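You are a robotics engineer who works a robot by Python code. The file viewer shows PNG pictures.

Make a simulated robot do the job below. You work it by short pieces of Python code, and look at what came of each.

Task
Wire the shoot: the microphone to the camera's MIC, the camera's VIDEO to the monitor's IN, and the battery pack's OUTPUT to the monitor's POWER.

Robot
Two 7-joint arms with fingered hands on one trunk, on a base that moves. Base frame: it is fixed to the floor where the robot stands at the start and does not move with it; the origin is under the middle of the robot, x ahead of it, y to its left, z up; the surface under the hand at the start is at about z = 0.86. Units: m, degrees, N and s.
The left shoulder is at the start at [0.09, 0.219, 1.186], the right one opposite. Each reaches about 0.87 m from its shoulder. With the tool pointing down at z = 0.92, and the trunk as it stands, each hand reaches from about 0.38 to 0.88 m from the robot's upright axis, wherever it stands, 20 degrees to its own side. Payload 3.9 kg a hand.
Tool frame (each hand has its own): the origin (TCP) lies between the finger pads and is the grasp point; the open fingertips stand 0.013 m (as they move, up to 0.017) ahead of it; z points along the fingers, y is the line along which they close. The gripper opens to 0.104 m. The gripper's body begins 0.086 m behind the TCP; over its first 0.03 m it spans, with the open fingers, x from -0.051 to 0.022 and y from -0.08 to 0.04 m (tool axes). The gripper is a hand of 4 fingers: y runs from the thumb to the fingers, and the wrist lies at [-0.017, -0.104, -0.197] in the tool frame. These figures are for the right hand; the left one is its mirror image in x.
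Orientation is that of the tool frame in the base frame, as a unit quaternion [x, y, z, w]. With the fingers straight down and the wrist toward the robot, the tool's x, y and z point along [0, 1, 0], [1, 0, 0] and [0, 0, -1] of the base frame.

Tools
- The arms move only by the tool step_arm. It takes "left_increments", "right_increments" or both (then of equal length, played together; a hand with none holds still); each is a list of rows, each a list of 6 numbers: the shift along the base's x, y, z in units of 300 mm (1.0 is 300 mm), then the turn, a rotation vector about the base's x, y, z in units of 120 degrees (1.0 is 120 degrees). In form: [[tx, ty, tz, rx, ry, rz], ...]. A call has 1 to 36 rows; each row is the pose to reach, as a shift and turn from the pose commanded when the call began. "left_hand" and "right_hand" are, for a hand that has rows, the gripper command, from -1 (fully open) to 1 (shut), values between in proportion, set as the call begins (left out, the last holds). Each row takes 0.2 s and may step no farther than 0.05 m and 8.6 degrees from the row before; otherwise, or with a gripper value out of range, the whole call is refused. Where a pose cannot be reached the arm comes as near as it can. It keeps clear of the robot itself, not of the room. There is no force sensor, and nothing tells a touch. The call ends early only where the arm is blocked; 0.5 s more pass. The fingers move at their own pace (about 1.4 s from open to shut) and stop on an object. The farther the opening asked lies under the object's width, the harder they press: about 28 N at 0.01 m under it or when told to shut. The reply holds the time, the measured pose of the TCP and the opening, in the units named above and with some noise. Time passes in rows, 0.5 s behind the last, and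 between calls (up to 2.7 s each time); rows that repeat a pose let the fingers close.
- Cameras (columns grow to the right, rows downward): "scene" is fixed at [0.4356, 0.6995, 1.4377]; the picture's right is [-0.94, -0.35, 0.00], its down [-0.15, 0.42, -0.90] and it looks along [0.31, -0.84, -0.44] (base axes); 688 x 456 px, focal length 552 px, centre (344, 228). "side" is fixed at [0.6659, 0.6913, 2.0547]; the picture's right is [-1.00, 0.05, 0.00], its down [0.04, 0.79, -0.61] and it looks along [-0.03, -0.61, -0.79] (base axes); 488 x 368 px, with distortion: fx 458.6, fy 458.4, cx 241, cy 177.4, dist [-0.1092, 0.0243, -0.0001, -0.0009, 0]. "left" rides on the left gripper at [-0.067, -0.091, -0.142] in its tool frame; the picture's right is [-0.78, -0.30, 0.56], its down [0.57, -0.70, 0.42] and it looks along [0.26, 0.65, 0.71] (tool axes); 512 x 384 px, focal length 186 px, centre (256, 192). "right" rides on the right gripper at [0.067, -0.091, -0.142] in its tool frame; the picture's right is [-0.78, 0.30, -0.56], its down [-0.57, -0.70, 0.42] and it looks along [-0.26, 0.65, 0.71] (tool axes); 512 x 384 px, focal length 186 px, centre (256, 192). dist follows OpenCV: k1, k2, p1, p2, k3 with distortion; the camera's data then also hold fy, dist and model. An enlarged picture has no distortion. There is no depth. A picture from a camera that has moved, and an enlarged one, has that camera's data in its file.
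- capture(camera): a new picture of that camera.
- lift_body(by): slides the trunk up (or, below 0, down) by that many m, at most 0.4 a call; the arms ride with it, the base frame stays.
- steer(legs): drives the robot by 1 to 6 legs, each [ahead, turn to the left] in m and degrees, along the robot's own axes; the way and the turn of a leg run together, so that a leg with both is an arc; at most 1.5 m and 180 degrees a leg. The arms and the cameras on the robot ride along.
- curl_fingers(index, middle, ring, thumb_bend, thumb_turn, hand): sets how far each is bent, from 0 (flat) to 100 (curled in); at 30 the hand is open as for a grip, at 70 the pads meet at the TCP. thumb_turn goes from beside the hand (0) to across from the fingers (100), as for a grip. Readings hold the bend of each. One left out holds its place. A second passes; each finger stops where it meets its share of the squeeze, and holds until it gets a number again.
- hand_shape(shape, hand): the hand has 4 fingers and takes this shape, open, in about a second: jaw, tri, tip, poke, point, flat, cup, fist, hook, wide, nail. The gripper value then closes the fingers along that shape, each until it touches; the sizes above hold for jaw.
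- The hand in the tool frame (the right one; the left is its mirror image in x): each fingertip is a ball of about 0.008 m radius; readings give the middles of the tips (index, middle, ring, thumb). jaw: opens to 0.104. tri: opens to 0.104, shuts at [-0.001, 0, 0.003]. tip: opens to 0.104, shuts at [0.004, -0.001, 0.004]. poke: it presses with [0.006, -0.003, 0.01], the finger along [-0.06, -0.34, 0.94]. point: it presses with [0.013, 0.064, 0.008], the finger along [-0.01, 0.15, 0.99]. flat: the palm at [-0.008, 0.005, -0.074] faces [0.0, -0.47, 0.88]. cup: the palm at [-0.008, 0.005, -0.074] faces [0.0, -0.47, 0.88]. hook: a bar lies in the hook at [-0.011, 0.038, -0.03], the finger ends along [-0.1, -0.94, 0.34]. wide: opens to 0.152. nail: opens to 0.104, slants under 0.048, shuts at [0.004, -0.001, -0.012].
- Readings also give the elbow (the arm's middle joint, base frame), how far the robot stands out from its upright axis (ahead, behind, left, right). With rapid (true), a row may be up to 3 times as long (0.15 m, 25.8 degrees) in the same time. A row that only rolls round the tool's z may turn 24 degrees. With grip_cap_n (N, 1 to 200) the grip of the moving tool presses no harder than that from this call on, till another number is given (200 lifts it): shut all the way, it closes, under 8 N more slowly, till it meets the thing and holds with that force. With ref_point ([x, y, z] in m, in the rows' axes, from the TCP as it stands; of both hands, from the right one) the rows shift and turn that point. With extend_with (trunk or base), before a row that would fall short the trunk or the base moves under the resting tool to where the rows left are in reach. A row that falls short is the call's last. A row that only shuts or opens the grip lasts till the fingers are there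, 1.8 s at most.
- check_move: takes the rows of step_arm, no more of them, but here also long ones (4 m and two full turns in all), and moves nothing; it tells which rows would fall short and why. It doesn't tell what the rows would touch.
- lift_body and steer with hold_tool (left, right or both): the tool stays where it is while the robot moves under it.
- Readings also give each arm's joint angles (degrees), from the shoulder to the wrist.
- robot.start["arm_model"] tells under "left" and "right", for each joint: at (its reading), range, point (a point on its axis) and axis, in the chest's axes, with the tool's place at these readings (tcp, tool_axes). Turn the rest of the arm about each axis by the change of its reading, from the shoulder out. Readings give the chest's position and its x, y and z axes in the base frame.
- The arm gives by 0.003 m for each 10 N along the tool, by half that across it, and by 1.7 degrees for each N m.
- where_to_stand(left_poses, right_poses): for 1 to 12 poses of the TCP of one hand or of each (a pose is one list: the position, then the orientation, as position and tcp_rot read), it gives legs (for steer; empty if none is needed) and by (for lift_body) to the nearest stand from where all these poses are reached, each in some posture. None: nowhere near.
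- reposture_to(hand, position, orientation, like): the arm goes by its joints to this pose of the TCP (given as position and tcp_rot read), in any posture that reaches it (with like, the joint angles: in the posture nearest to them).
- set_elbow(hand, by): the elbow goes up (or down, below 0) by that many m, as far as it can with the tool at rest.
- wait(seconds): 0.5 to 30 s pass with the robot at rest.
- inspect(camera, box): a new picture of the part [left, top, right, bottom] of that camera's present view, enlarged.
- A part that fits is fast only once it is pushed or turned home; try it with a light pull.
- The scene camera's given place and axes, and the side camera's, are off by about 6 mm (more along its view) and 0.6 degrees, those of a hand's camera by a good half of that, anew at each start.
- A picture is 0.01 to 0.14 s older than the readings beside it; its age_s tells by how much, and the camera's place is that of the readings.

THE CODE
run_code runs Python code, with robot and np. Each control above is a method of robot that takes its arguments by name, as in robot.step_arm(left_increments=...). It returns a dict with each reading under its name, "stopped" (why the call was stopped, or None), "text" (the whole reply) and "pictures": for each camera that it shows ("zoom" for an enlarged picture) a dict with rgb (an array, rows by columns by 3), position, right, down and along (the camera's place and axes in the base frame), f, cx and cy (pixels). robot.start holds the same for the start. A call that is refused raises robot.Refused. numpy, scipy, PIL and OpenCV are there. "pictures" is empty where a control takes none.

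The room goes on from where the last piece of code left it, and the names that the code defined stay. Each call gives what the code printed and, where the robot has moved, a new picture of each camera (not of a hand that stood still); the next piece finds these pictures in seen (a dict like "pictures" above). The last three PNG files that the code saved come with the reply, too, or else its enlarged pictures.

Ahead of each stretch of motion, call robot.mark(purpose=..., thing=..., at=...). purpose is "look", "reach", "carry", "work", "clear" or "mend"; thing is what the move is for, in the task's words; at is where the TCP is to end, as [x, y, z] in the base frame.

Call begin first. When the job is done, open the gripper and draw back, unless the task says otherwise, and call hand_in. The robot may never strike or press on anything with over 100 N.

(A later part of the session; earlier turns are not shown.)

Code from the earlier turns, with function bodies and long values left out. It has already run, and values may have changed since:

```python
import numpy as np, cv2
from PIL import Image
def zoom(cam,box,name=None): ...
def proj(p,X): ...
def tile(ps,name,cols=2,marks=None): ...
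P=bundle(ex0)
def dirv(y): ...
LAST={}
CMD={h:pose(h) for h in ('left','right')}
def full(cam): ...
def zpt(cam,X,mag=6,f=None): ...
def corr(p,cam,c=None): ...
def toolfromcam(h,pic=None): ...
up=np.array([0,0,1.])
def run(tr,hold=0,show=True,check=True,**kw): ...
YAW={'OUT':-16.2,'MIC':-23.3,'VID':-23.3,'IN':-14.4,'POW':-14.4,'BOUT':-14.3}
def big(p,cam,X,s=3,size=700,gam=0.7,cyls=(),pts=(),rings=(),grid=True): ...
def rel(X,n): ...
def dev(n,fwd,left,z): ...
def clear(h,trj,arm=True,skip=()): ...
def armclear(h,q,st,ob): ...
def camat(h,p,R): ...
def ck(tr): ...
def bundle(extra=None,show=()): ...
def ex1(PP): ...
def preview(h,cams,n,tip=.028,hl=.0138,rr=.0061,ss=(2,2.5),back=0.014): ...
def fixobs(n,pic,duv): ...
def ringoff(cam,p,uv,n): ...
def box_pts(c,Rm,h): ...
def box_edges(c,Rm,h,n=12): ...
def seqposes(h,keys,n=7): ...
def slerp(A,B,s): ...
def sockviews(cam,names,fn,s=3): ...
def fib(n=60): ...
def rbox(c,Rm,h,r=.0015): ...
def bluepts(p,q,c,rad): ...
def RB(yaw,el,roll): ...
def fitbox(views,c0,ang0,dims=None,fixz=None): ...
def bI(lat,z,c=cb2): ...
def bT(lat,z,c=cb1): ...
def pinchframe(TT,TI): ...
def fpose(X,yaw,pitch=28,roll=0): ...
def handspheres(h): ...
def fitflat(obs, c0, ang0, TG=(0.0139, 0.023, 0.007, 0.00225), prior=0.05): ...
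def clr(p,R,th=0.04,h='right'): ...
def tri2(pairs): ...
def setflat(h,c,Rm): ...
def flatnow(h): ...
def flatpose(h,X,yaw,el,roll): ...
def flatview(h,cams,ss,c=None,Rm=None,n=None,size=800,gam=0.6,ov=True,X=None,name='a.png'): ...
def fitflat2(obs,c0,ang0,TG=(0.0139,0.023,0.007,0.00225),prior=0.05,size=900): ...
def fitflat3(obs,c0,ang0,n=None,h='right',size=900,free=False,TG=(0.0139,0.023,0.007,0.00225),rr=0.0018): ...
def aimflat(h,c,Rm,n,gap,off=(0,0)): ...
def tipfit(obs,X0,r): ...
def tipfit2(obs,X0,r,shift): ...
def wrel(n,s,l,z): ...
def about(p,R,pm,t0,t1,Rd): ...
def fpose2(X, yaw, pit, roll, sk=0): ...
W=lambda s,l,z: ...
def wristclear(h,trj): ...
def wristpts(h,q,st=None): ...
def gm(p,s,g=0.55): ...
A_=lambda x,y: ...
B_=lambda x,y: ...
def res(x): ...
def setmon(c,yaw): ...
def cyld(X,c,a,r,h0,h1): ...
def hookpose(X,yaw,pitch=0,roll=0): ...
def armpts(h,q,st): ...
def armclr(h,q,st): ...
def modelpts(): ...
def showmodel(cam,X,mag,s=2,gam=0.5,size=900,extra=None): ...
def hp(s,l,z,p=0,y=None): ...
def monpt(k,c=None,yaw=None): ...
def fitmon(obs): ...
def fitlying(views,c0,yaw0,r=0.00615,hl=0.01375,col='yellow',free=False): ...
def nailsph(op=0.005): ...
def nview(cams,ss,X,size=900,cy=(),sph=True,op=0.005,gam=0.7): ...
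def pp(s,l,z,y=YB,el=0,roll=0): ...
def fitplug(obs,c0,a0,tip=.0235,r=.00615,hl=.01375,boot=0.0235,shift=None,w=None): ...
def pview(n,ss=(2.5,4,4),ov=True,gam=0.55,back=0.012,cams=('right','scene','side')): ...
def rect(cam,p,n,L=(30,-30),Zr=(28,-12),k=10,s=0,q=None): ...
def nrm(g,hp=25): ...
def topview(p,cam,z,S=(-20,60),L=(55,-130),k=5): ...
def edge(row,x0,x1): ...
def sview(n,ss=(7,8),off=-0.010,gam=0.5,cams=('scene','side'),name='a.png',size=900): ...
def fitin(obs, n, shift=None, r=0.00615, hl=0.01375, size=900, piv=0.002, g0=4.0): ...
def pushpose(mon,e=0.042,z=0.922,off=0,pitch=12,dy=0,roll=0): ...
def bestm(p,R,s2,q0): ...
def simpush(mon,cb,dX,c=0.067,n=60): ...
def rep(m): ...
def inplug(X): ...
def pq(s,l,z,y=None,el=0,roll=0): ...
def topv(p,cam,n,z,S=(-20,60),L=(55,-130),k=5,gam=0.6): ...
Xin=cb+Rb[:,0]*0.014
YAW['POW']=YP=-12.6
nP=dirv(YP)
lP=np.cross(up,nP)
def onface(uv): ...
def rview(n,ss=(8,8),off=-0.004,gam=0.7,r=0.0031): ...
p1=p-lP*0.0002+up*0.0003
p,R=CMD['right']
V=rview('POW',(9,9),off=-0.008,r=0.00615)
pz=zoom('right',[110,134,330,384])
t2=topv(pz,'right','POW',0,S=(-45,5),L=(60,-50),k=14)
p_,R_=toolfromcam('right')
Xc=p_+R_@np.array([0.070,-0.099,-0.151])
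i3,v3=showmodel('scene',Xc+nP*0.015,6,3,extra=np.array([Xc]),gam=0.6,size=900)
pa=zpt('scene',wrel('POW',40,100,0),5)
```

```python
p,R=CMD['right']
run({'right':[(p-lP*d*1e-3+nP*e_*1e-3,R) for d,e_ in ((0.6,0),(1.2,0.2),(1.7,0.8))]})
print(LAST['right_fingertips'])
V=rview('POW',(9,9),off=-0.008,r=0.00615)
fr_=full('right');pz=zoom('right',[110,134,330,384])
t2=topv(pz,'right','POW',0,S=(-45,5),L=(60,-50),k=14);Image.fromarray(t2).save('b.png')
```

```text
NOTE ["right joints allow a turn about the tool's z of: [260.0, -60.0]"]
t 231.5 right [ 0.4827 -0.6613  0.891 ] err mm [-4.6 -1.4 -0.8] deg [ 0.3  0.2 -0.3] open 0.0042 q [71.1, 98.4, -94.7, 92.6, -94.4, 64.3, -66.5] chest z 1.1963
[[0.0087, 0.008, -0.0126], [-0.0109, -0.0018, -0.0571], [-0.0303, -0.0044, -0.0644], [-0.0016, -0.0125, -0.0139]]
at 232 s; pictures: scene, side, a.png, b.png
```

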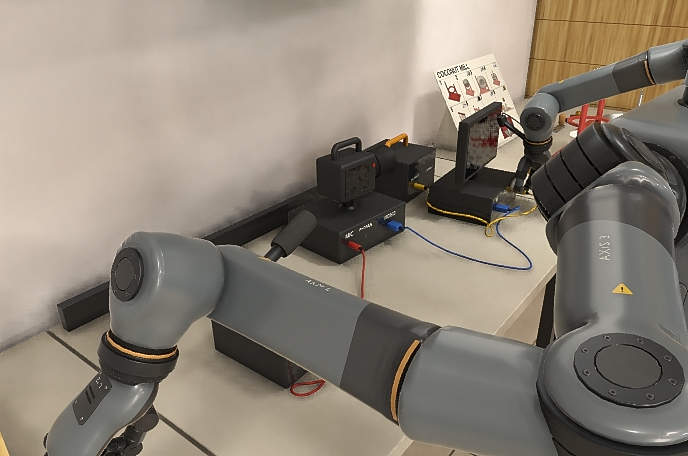

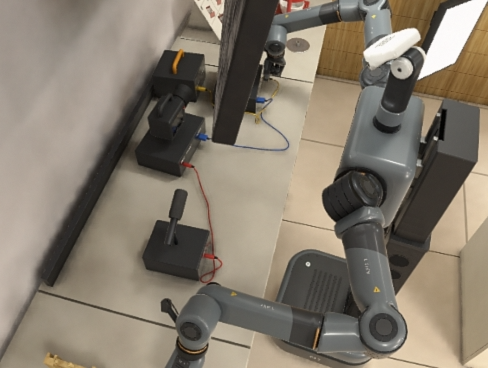

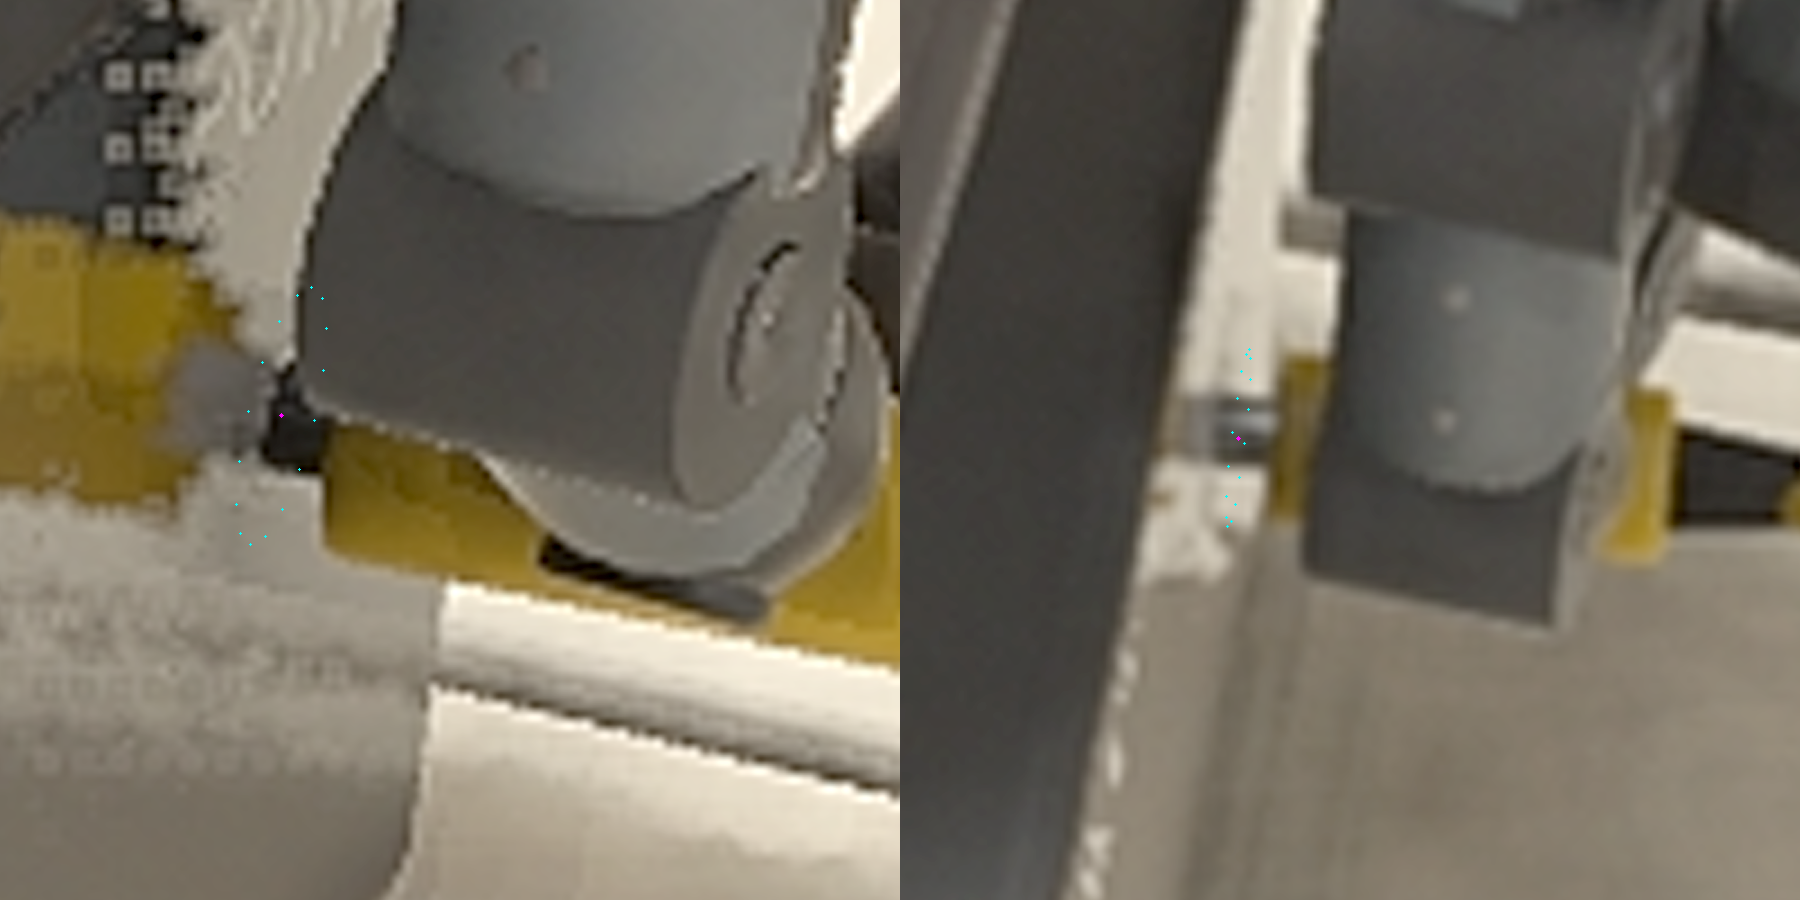

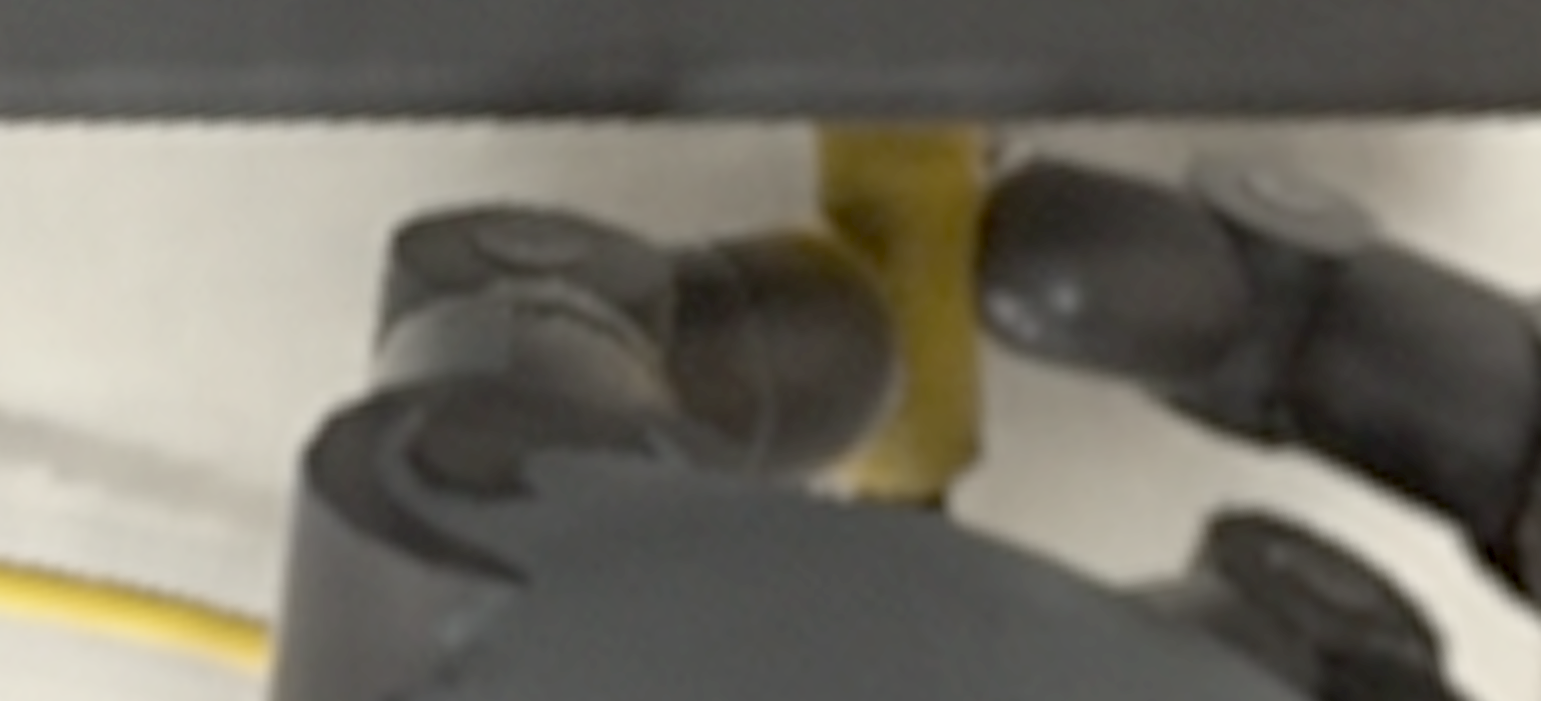

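```python
SP={'side':np.array([-0.0006,0,-0.0002])}
c,a=fitin([(V[0],{'edge':[(324,470),(324,530),(360,559),(450,578),(560,600),(700,628),(880,666)]}),(V[1],{'edge':[(1300,356),(1640,390),(1664,393),(1615,560),(1650,564),(1270,490),(1279,400),(1675,420),(1667,545)],'boot':(1790,492)})],'POW',SP)
for cam,p,f in V:
    q=corr(p,cam);d=proj(q,P['POW']-nP*0.03)-proj(q,P['POW']);print(cam,'nominal slope',d[1]/d[0])
V2=rview('POW',(5,5),off=-0.02,r=0.00615)
```

```text
gap 3.8 dyaw -0.1 el -0.9 res [-0.2 -0.3 -0.3 -0.2 -0.1 -0.1  0.1 -0.2 -0.2 -0.3 -0.2 -0.2  0.1  0.1
 -0.3  0.1  0.5  0. ]
scene nominal slope 0.20406050741949697
side nominal slope 0.11146192831894472
at 232 s; pictures: a.png
```

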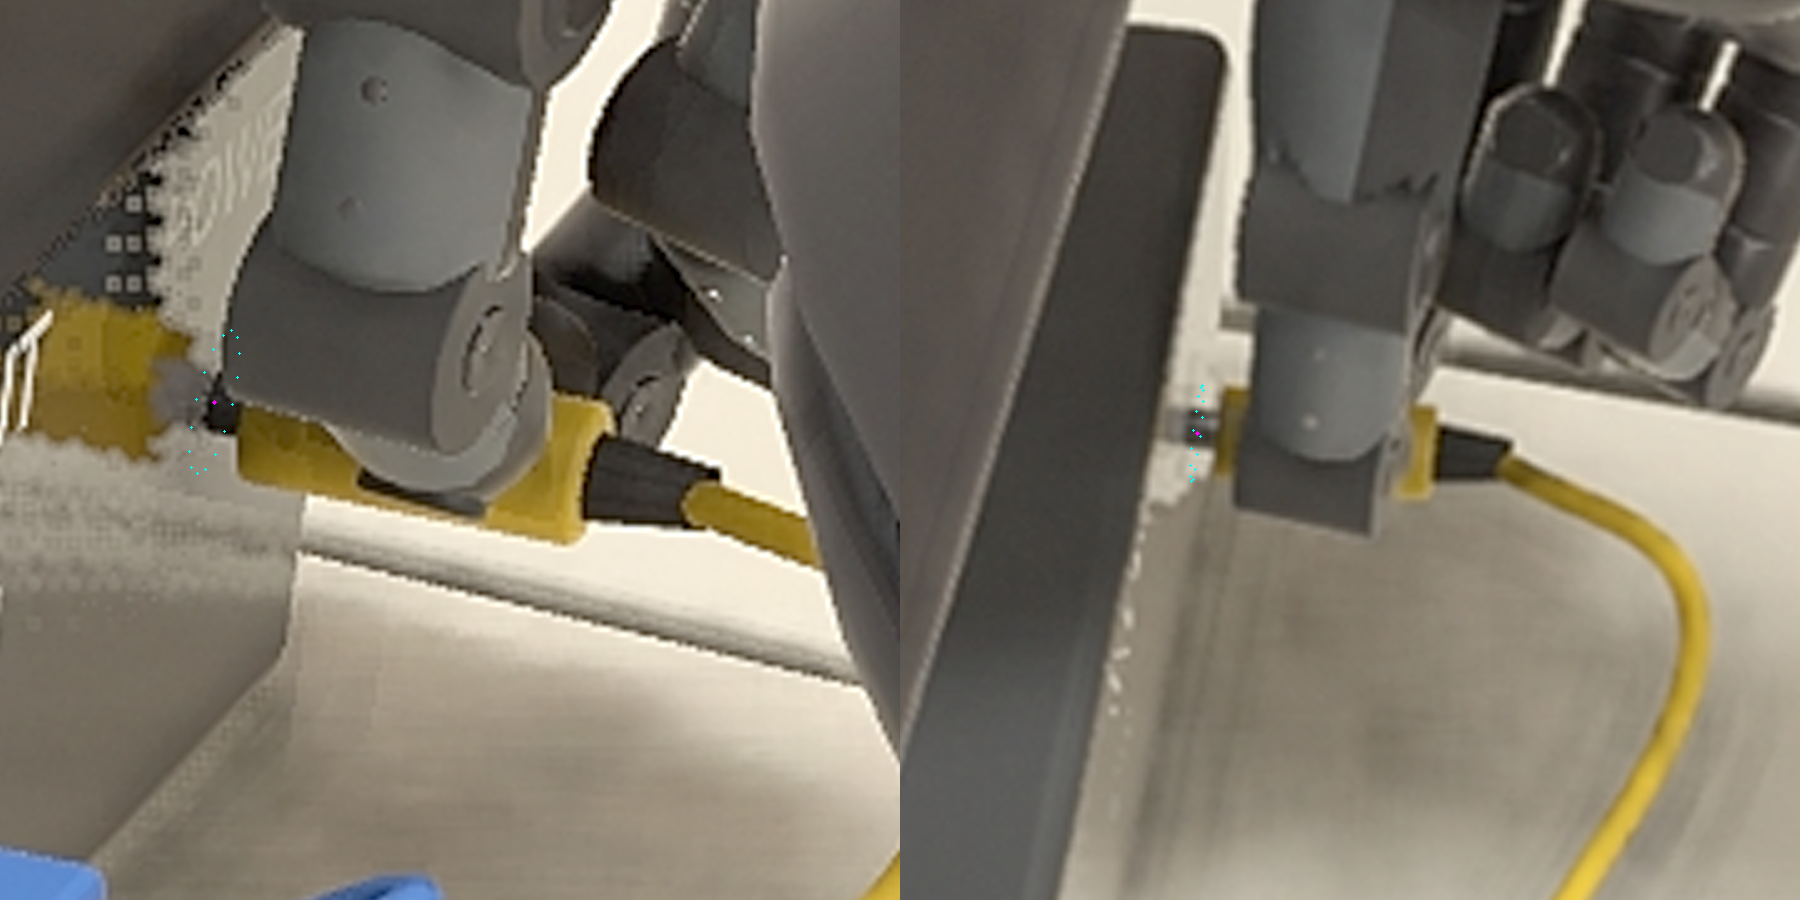

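```python
p,R=CMD['right'];PP1=(p.copy(),R.copy())
run({'right':[(p-nP*0.003-lP*0.0003,R),(p-nP*0.0052-lP*0.0006,R)]})
run({'right':[CMD['right']]*2},right_hand=1,grip_cap_n=26)
print(LAST['right_fingertips'])
V=rview('POW',(9,9),off=-0.008,r=0.00615)
fr_=full('right');pz=zoom('right',[110,134,330,384])
t2=topv(pz,'right','POW',0,S=(-45,5),L=(60,-50),k=14);Image.fromarray(t2).save('b.png')
```

```text
NOTE ["right joints allow a turn about the tool's z of: [260.0, -60.0]"]
t 232.4 right [ 0.4818 -0.6598  0.8919] err mm [-0.3 -0.5  0.1] deg [0.3 0.  0. ] open 0.0042 q [71.0, 99.0, -94.6, 93.2, -94.5, 64.0, -66.5] chest z 1.1965
NOTE ["right joints allow a turn about the tool's z of: [260.0, -60.0]"]
t 233.3 right [ 0.4816 -0.6597  0.8919] err mm [-0.5 -0.4  0.1] deg [0.3 0.  0. ] open 0.0035 q [71.0, 99.0, -94.6, 93.3, -94.6, 64.0, -66.5] chest z 1.1966
[[0.0083, 0.0071, -0.0117], [-0.0109, -0.0018, -0.0571], [-0.0303, -0.0044, -0.0644], [-0.0009, -0.0122, -0.013]]
at 233 s; pictures: scene, side, a.png, b.png
```

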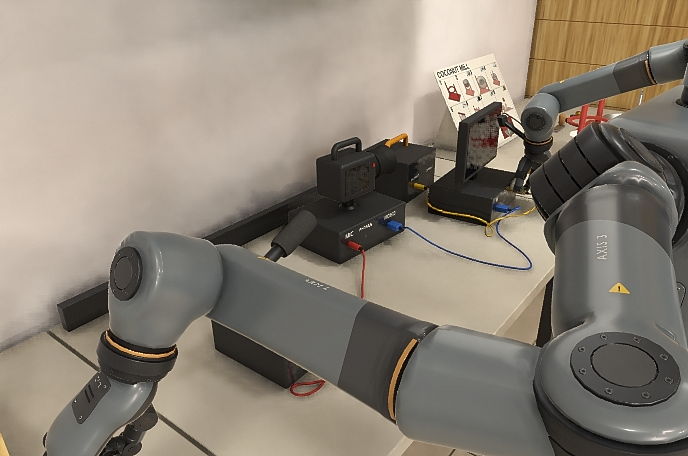

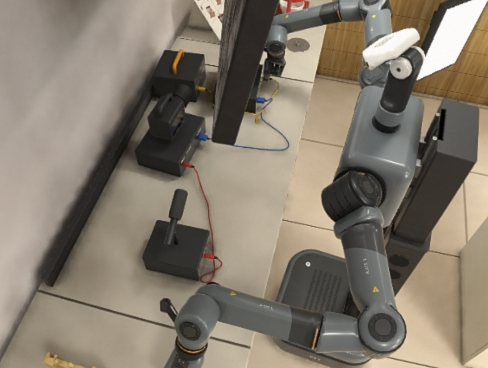

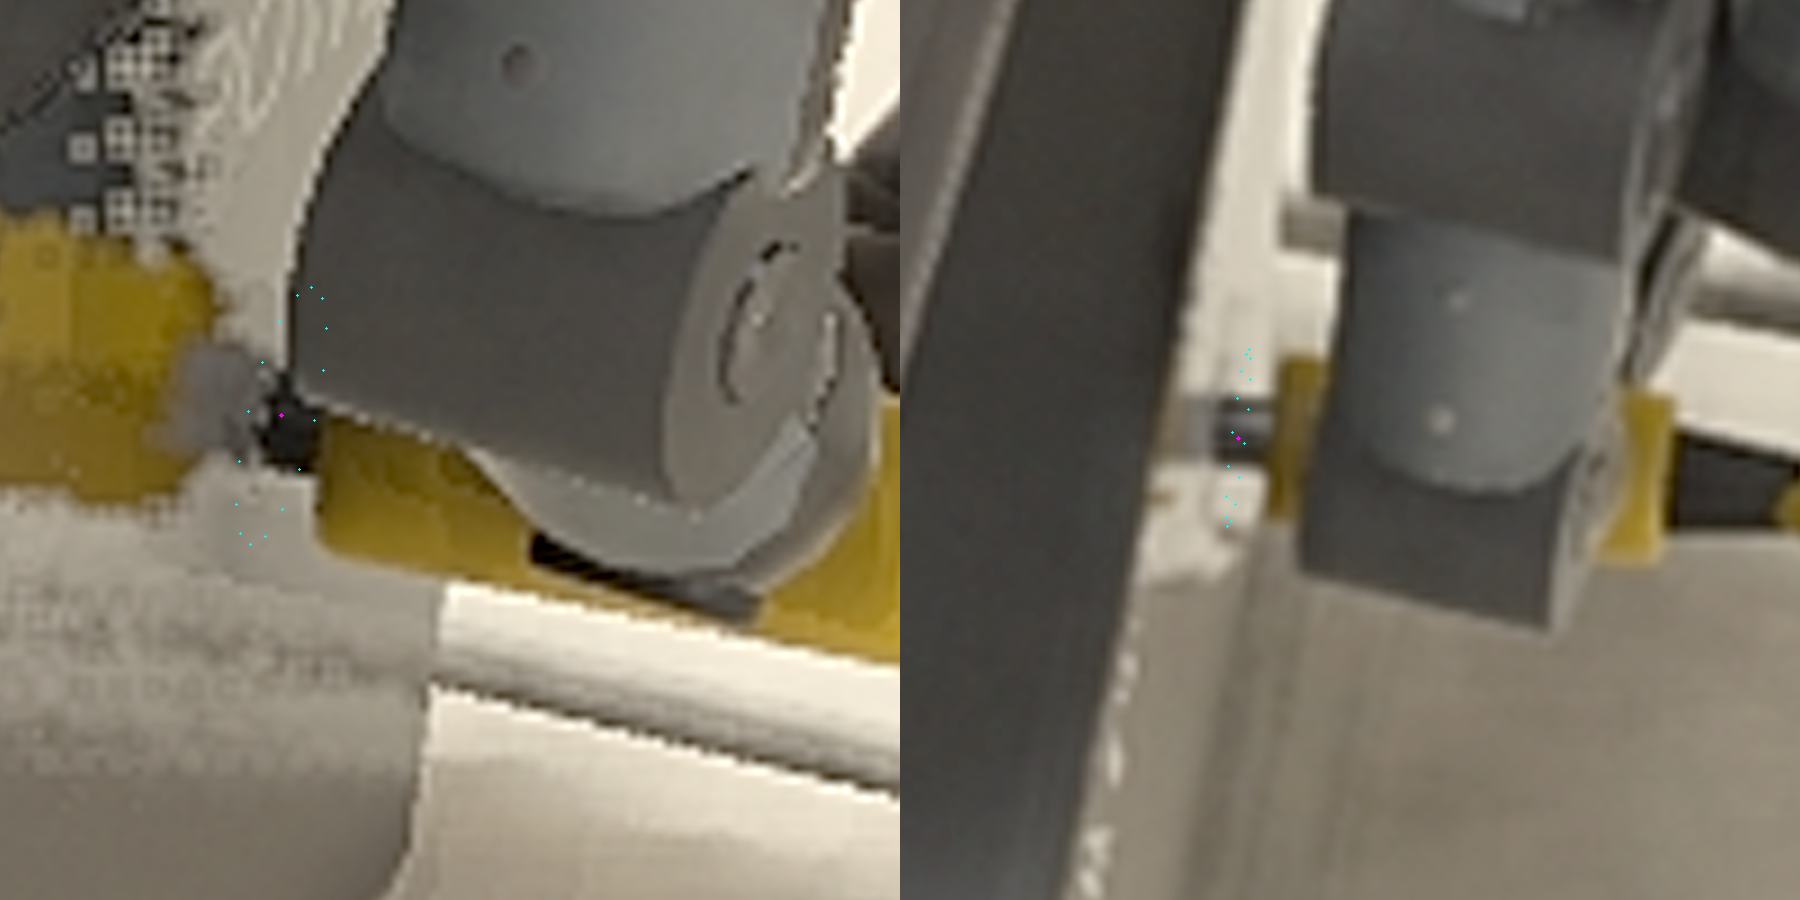

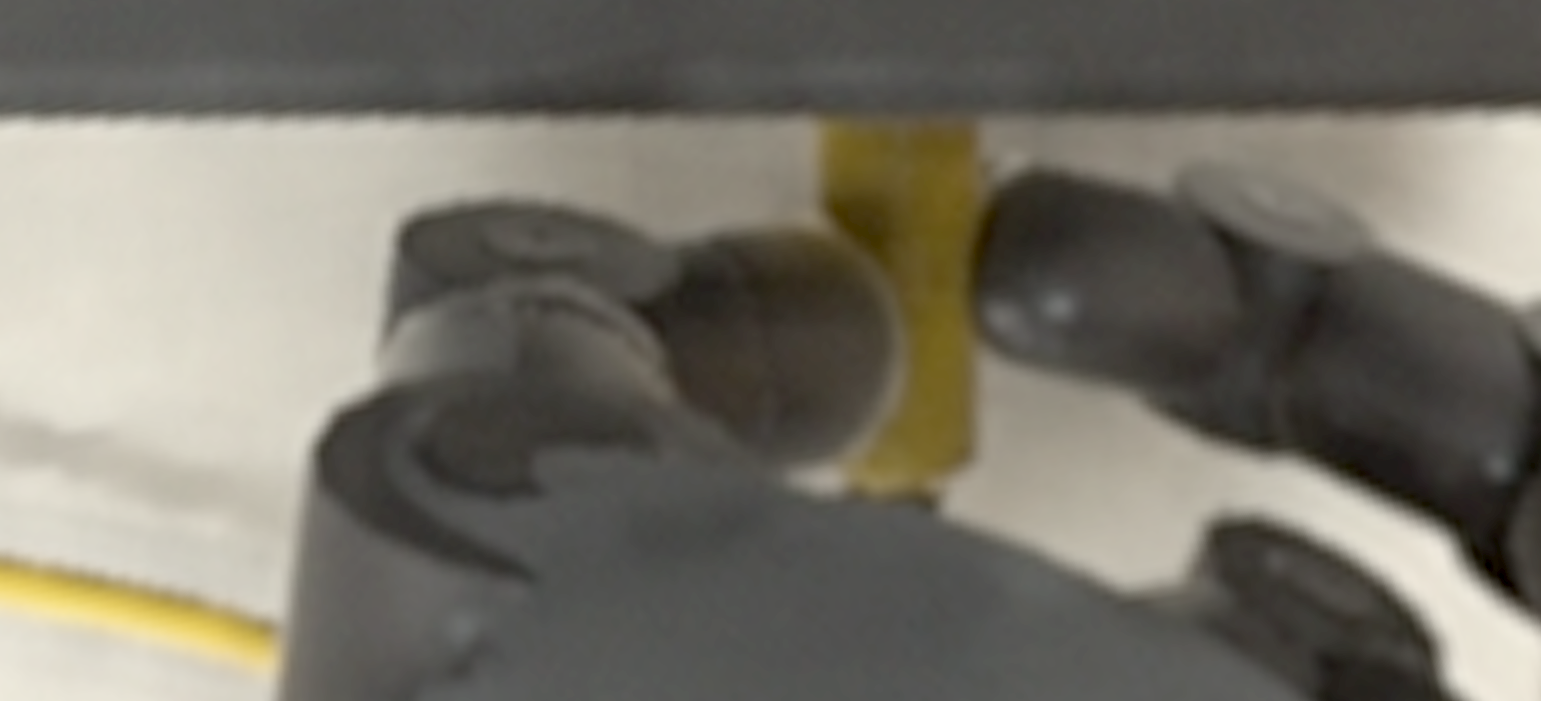

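```python
p,R=CMD['right']
run({'right':[(p+nP*d*1e-3+lP*l_*1e-3-up*z_*1e-3,R) for d,l_,z_ in ((2.5,0.3,0.1),(5,0.6,0.3),(6.5,0.9,0.5),(8,1.0,0.5),(9,1.0,0.4))]})
print(LAST['right_fingertips'])
V=rview('POW',(9,9),off=-0.008,r=0.00615)
fr_=full('right');pz=zoom('right',[110,134,330,384])
t2=topv(pz,'right','POW',0,S=(-45,5),L=(60,-50),k=14);Image.fromarray(t2).save('b.png')
```

```text
NOTE ["right joints allow a turn about the tool's z of: [260.0, -60.0]"]
t 234.9 right [ 0.4868 -0.6606  0.8899] err mm [-4.3 -0.3 -1.5] deg [ 0.3  0.1 -0.2] open 0.0036 q [71.0, 97.7, -94.3, 91.9, -94.4, 64.5, -66.5] chest z 1.1959
[[0.0083, 0.0071, -0.0117], [-0.0109, -0.0018, -0.0571], [-0.0303, -0.0044, -0.0644], [-0.0009, -0.0122, -0.013]]
at 235 s; pictures: scene, right, side, a.png, b.png
```

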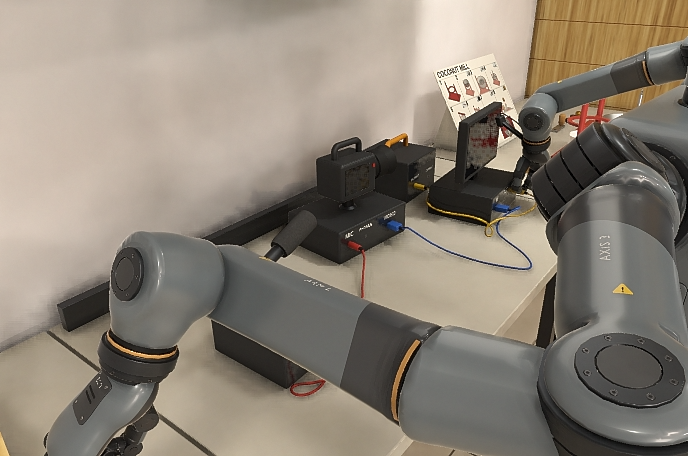

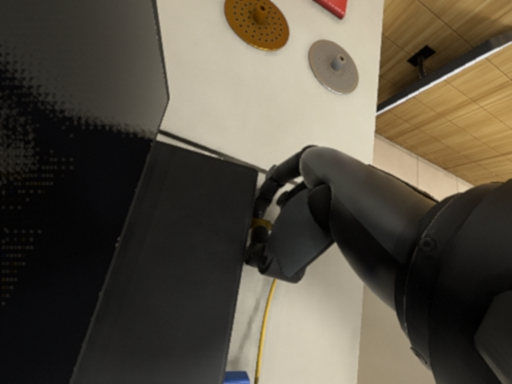

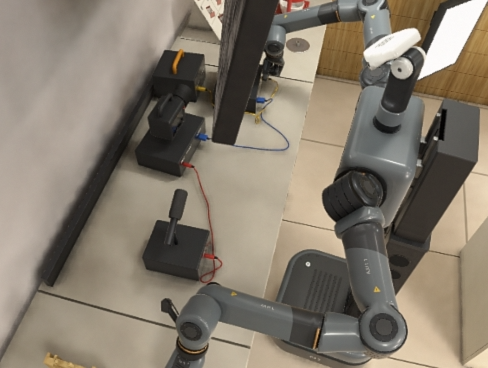

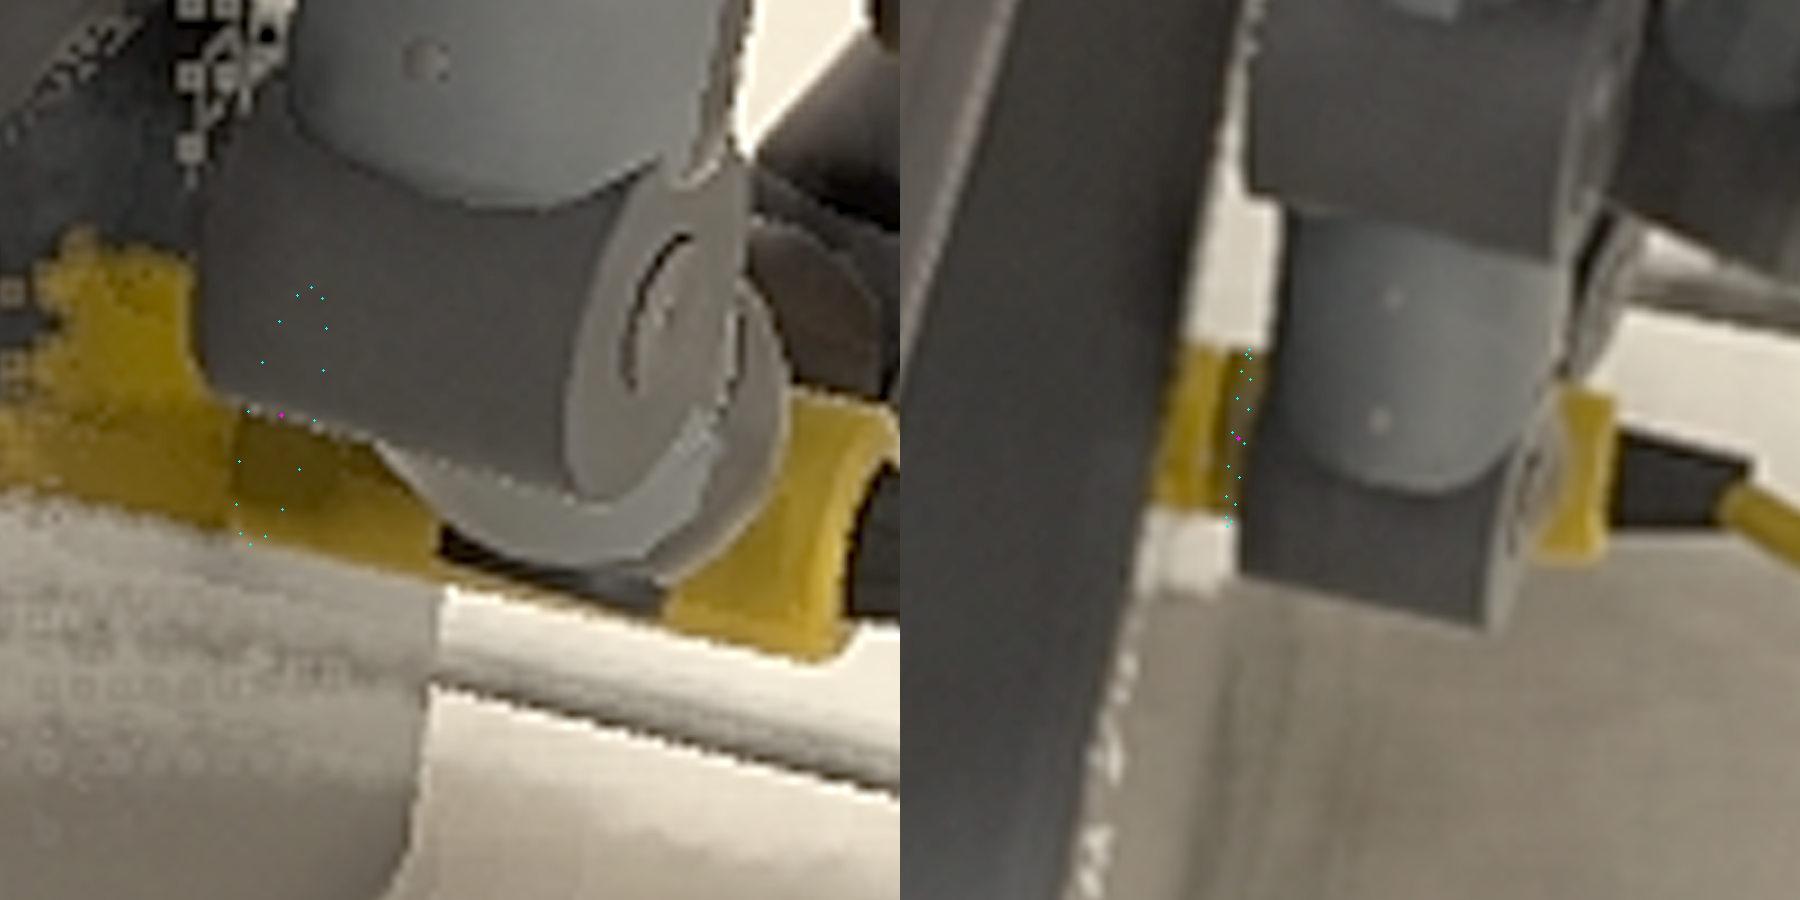

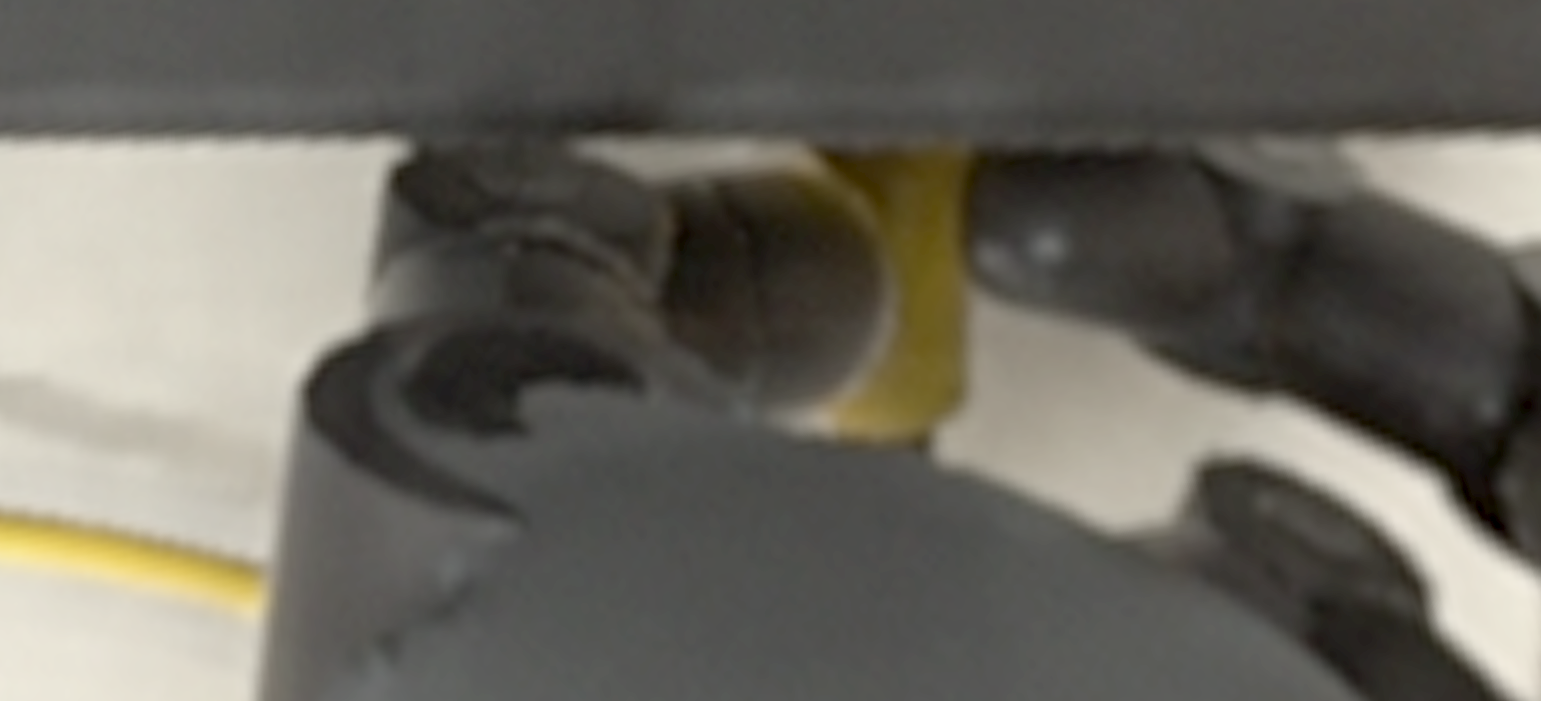

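```python
p,R=CMD['right']
run({'right':[(p-nP*d*1e-3-lP*l_*1e-3,R) for d,l_ in ((2.5,0.4),(5,0.9),(6.5,1.1))]})
print(LAST['right_fingertips'])
V=rview('POW',(9,9),off=-0.008,r=0.00615)
```

```text
NOTE ["right joints allow a turn about the tool's z of: [260.0, -60.0]"]
t 236.0 right [ 0.4858 -0.6612  0.8916] err mm [ 1.3 -1.2  0.2] deg [ 0.3 -0.1  0.2] open 0.0033 q [70.8, 98.5, -94.3, 92.7, -94.5, 64.0, -66.7] chest z 1.1958
[[0.0083, 0.0071, -0.0117], [-0.0109, -0.0018, -0.0571], [-0.0303, -0.0044, -0.0644], [0.0005, -0.0122, -0.0131]]
at 236 s; pictures: scene, side, a.png
```

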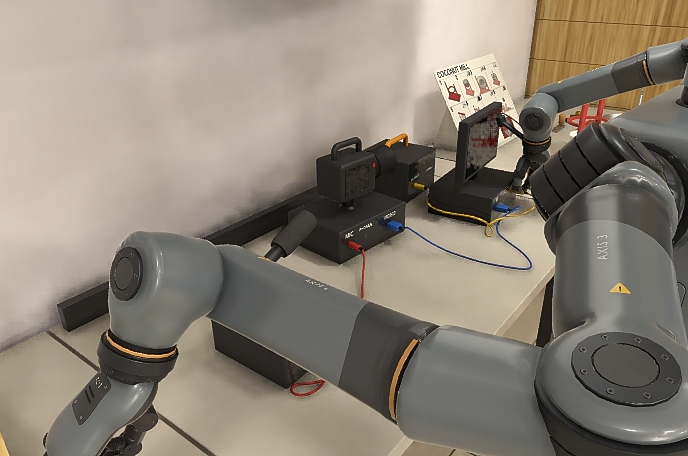

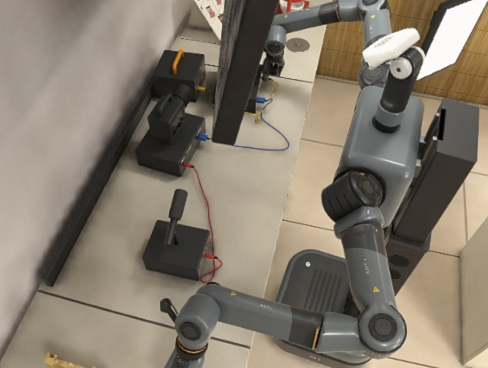

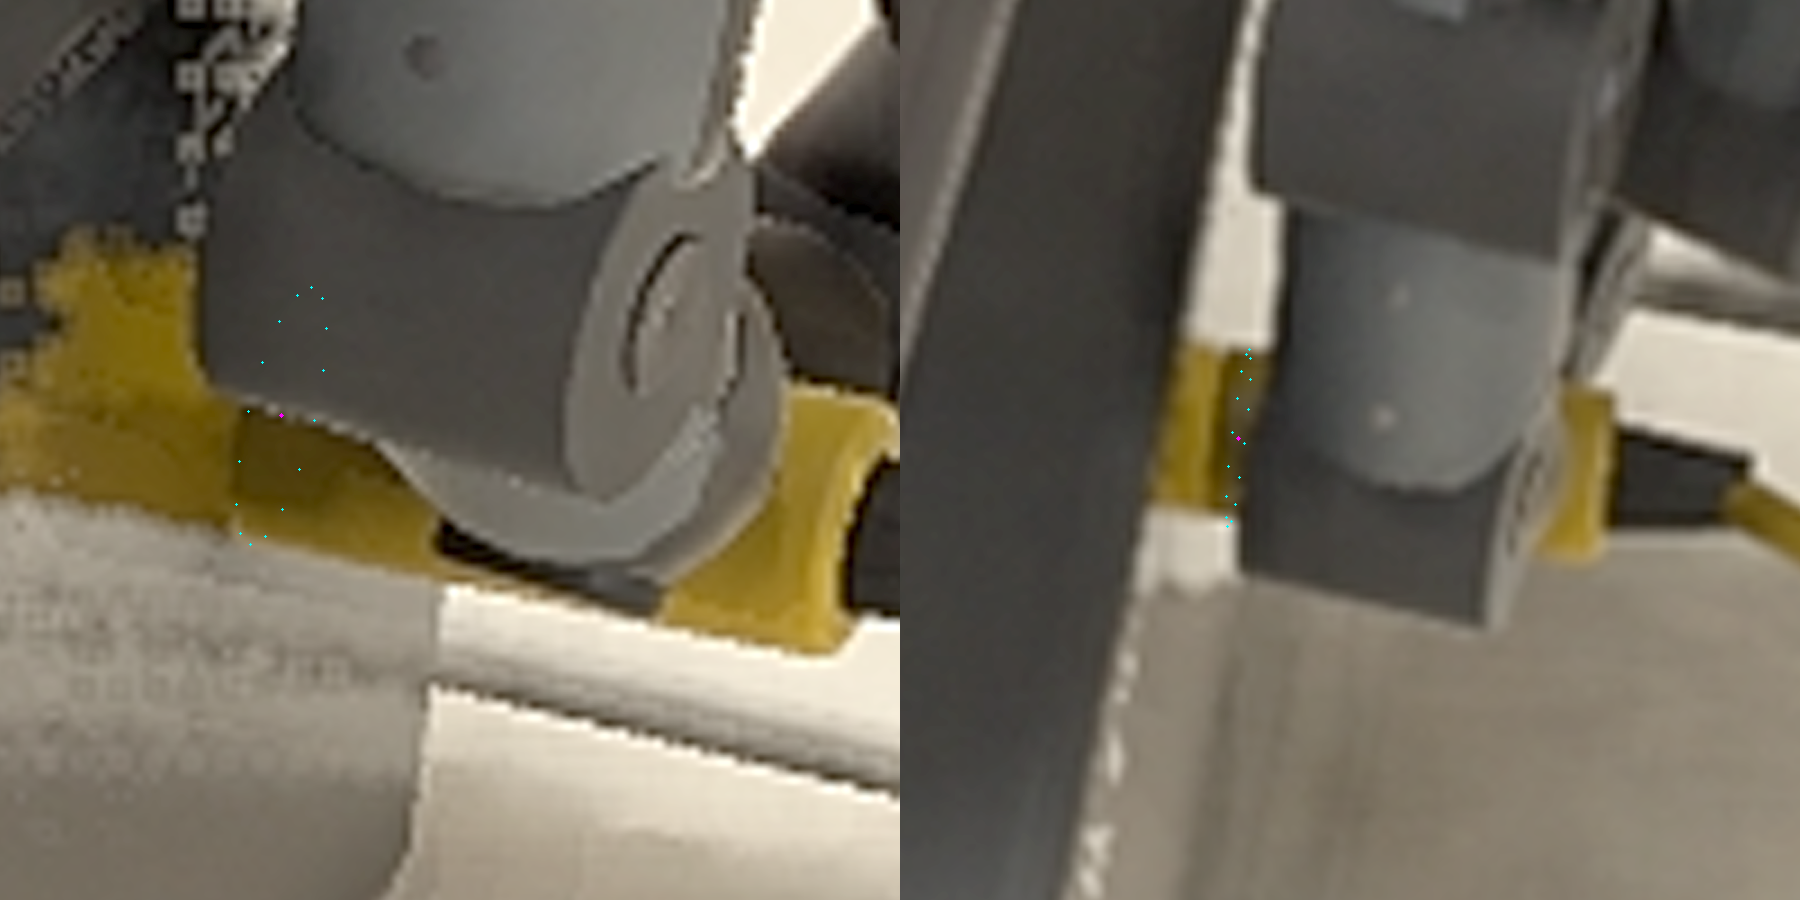

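```python
p,R=CMD['right']
run({'right':[(p-nP*0.0009,R)]})
V=rview('POW',(9,9),off=-0.008,r=0.00615)
P['IN']=Xin.copy();YAW['IN']=YP
print(list(P.keys()))
ims=[]
for n in ('IN','VID'):
    for cam,s in (('scene',8),('side',9)):
        X=P[n]-dirv(YAW[n])*0.006;p_=zpt(cam,X,6);im,f=big(p_,cam,X,s,800,gam=0.6);ims.append(im)
tile(ims,'b.png',2)
```

```text
NOTE ["right joints allow a turn about the tool's z of: [260.0, -60.0]"]
t 236.7 right [ 0.4855 -0.6612  0.8915] err mm [ 1.9 -1.4  0.1] deg [ 0.3 -0.   0.2] open 0.0033 q [70.7, 98.6, -94.3, 92.7, -94.5, 64.0, -66.8] chest z 1.1959
['BOUT', 'CHG', 'IN', 'LED', 'MIC', 'MOUT', 'OUT', 'PH', 'POW', 'VID', 'b1', 'b2', 'r1', 'r2', 'y1', 'y2', 'tipleft0_0', 'tipleft3_0', 'tipright0_0', 'tipright3_0']
at 237 s; pictures: scene, side, a.png, b.png
```

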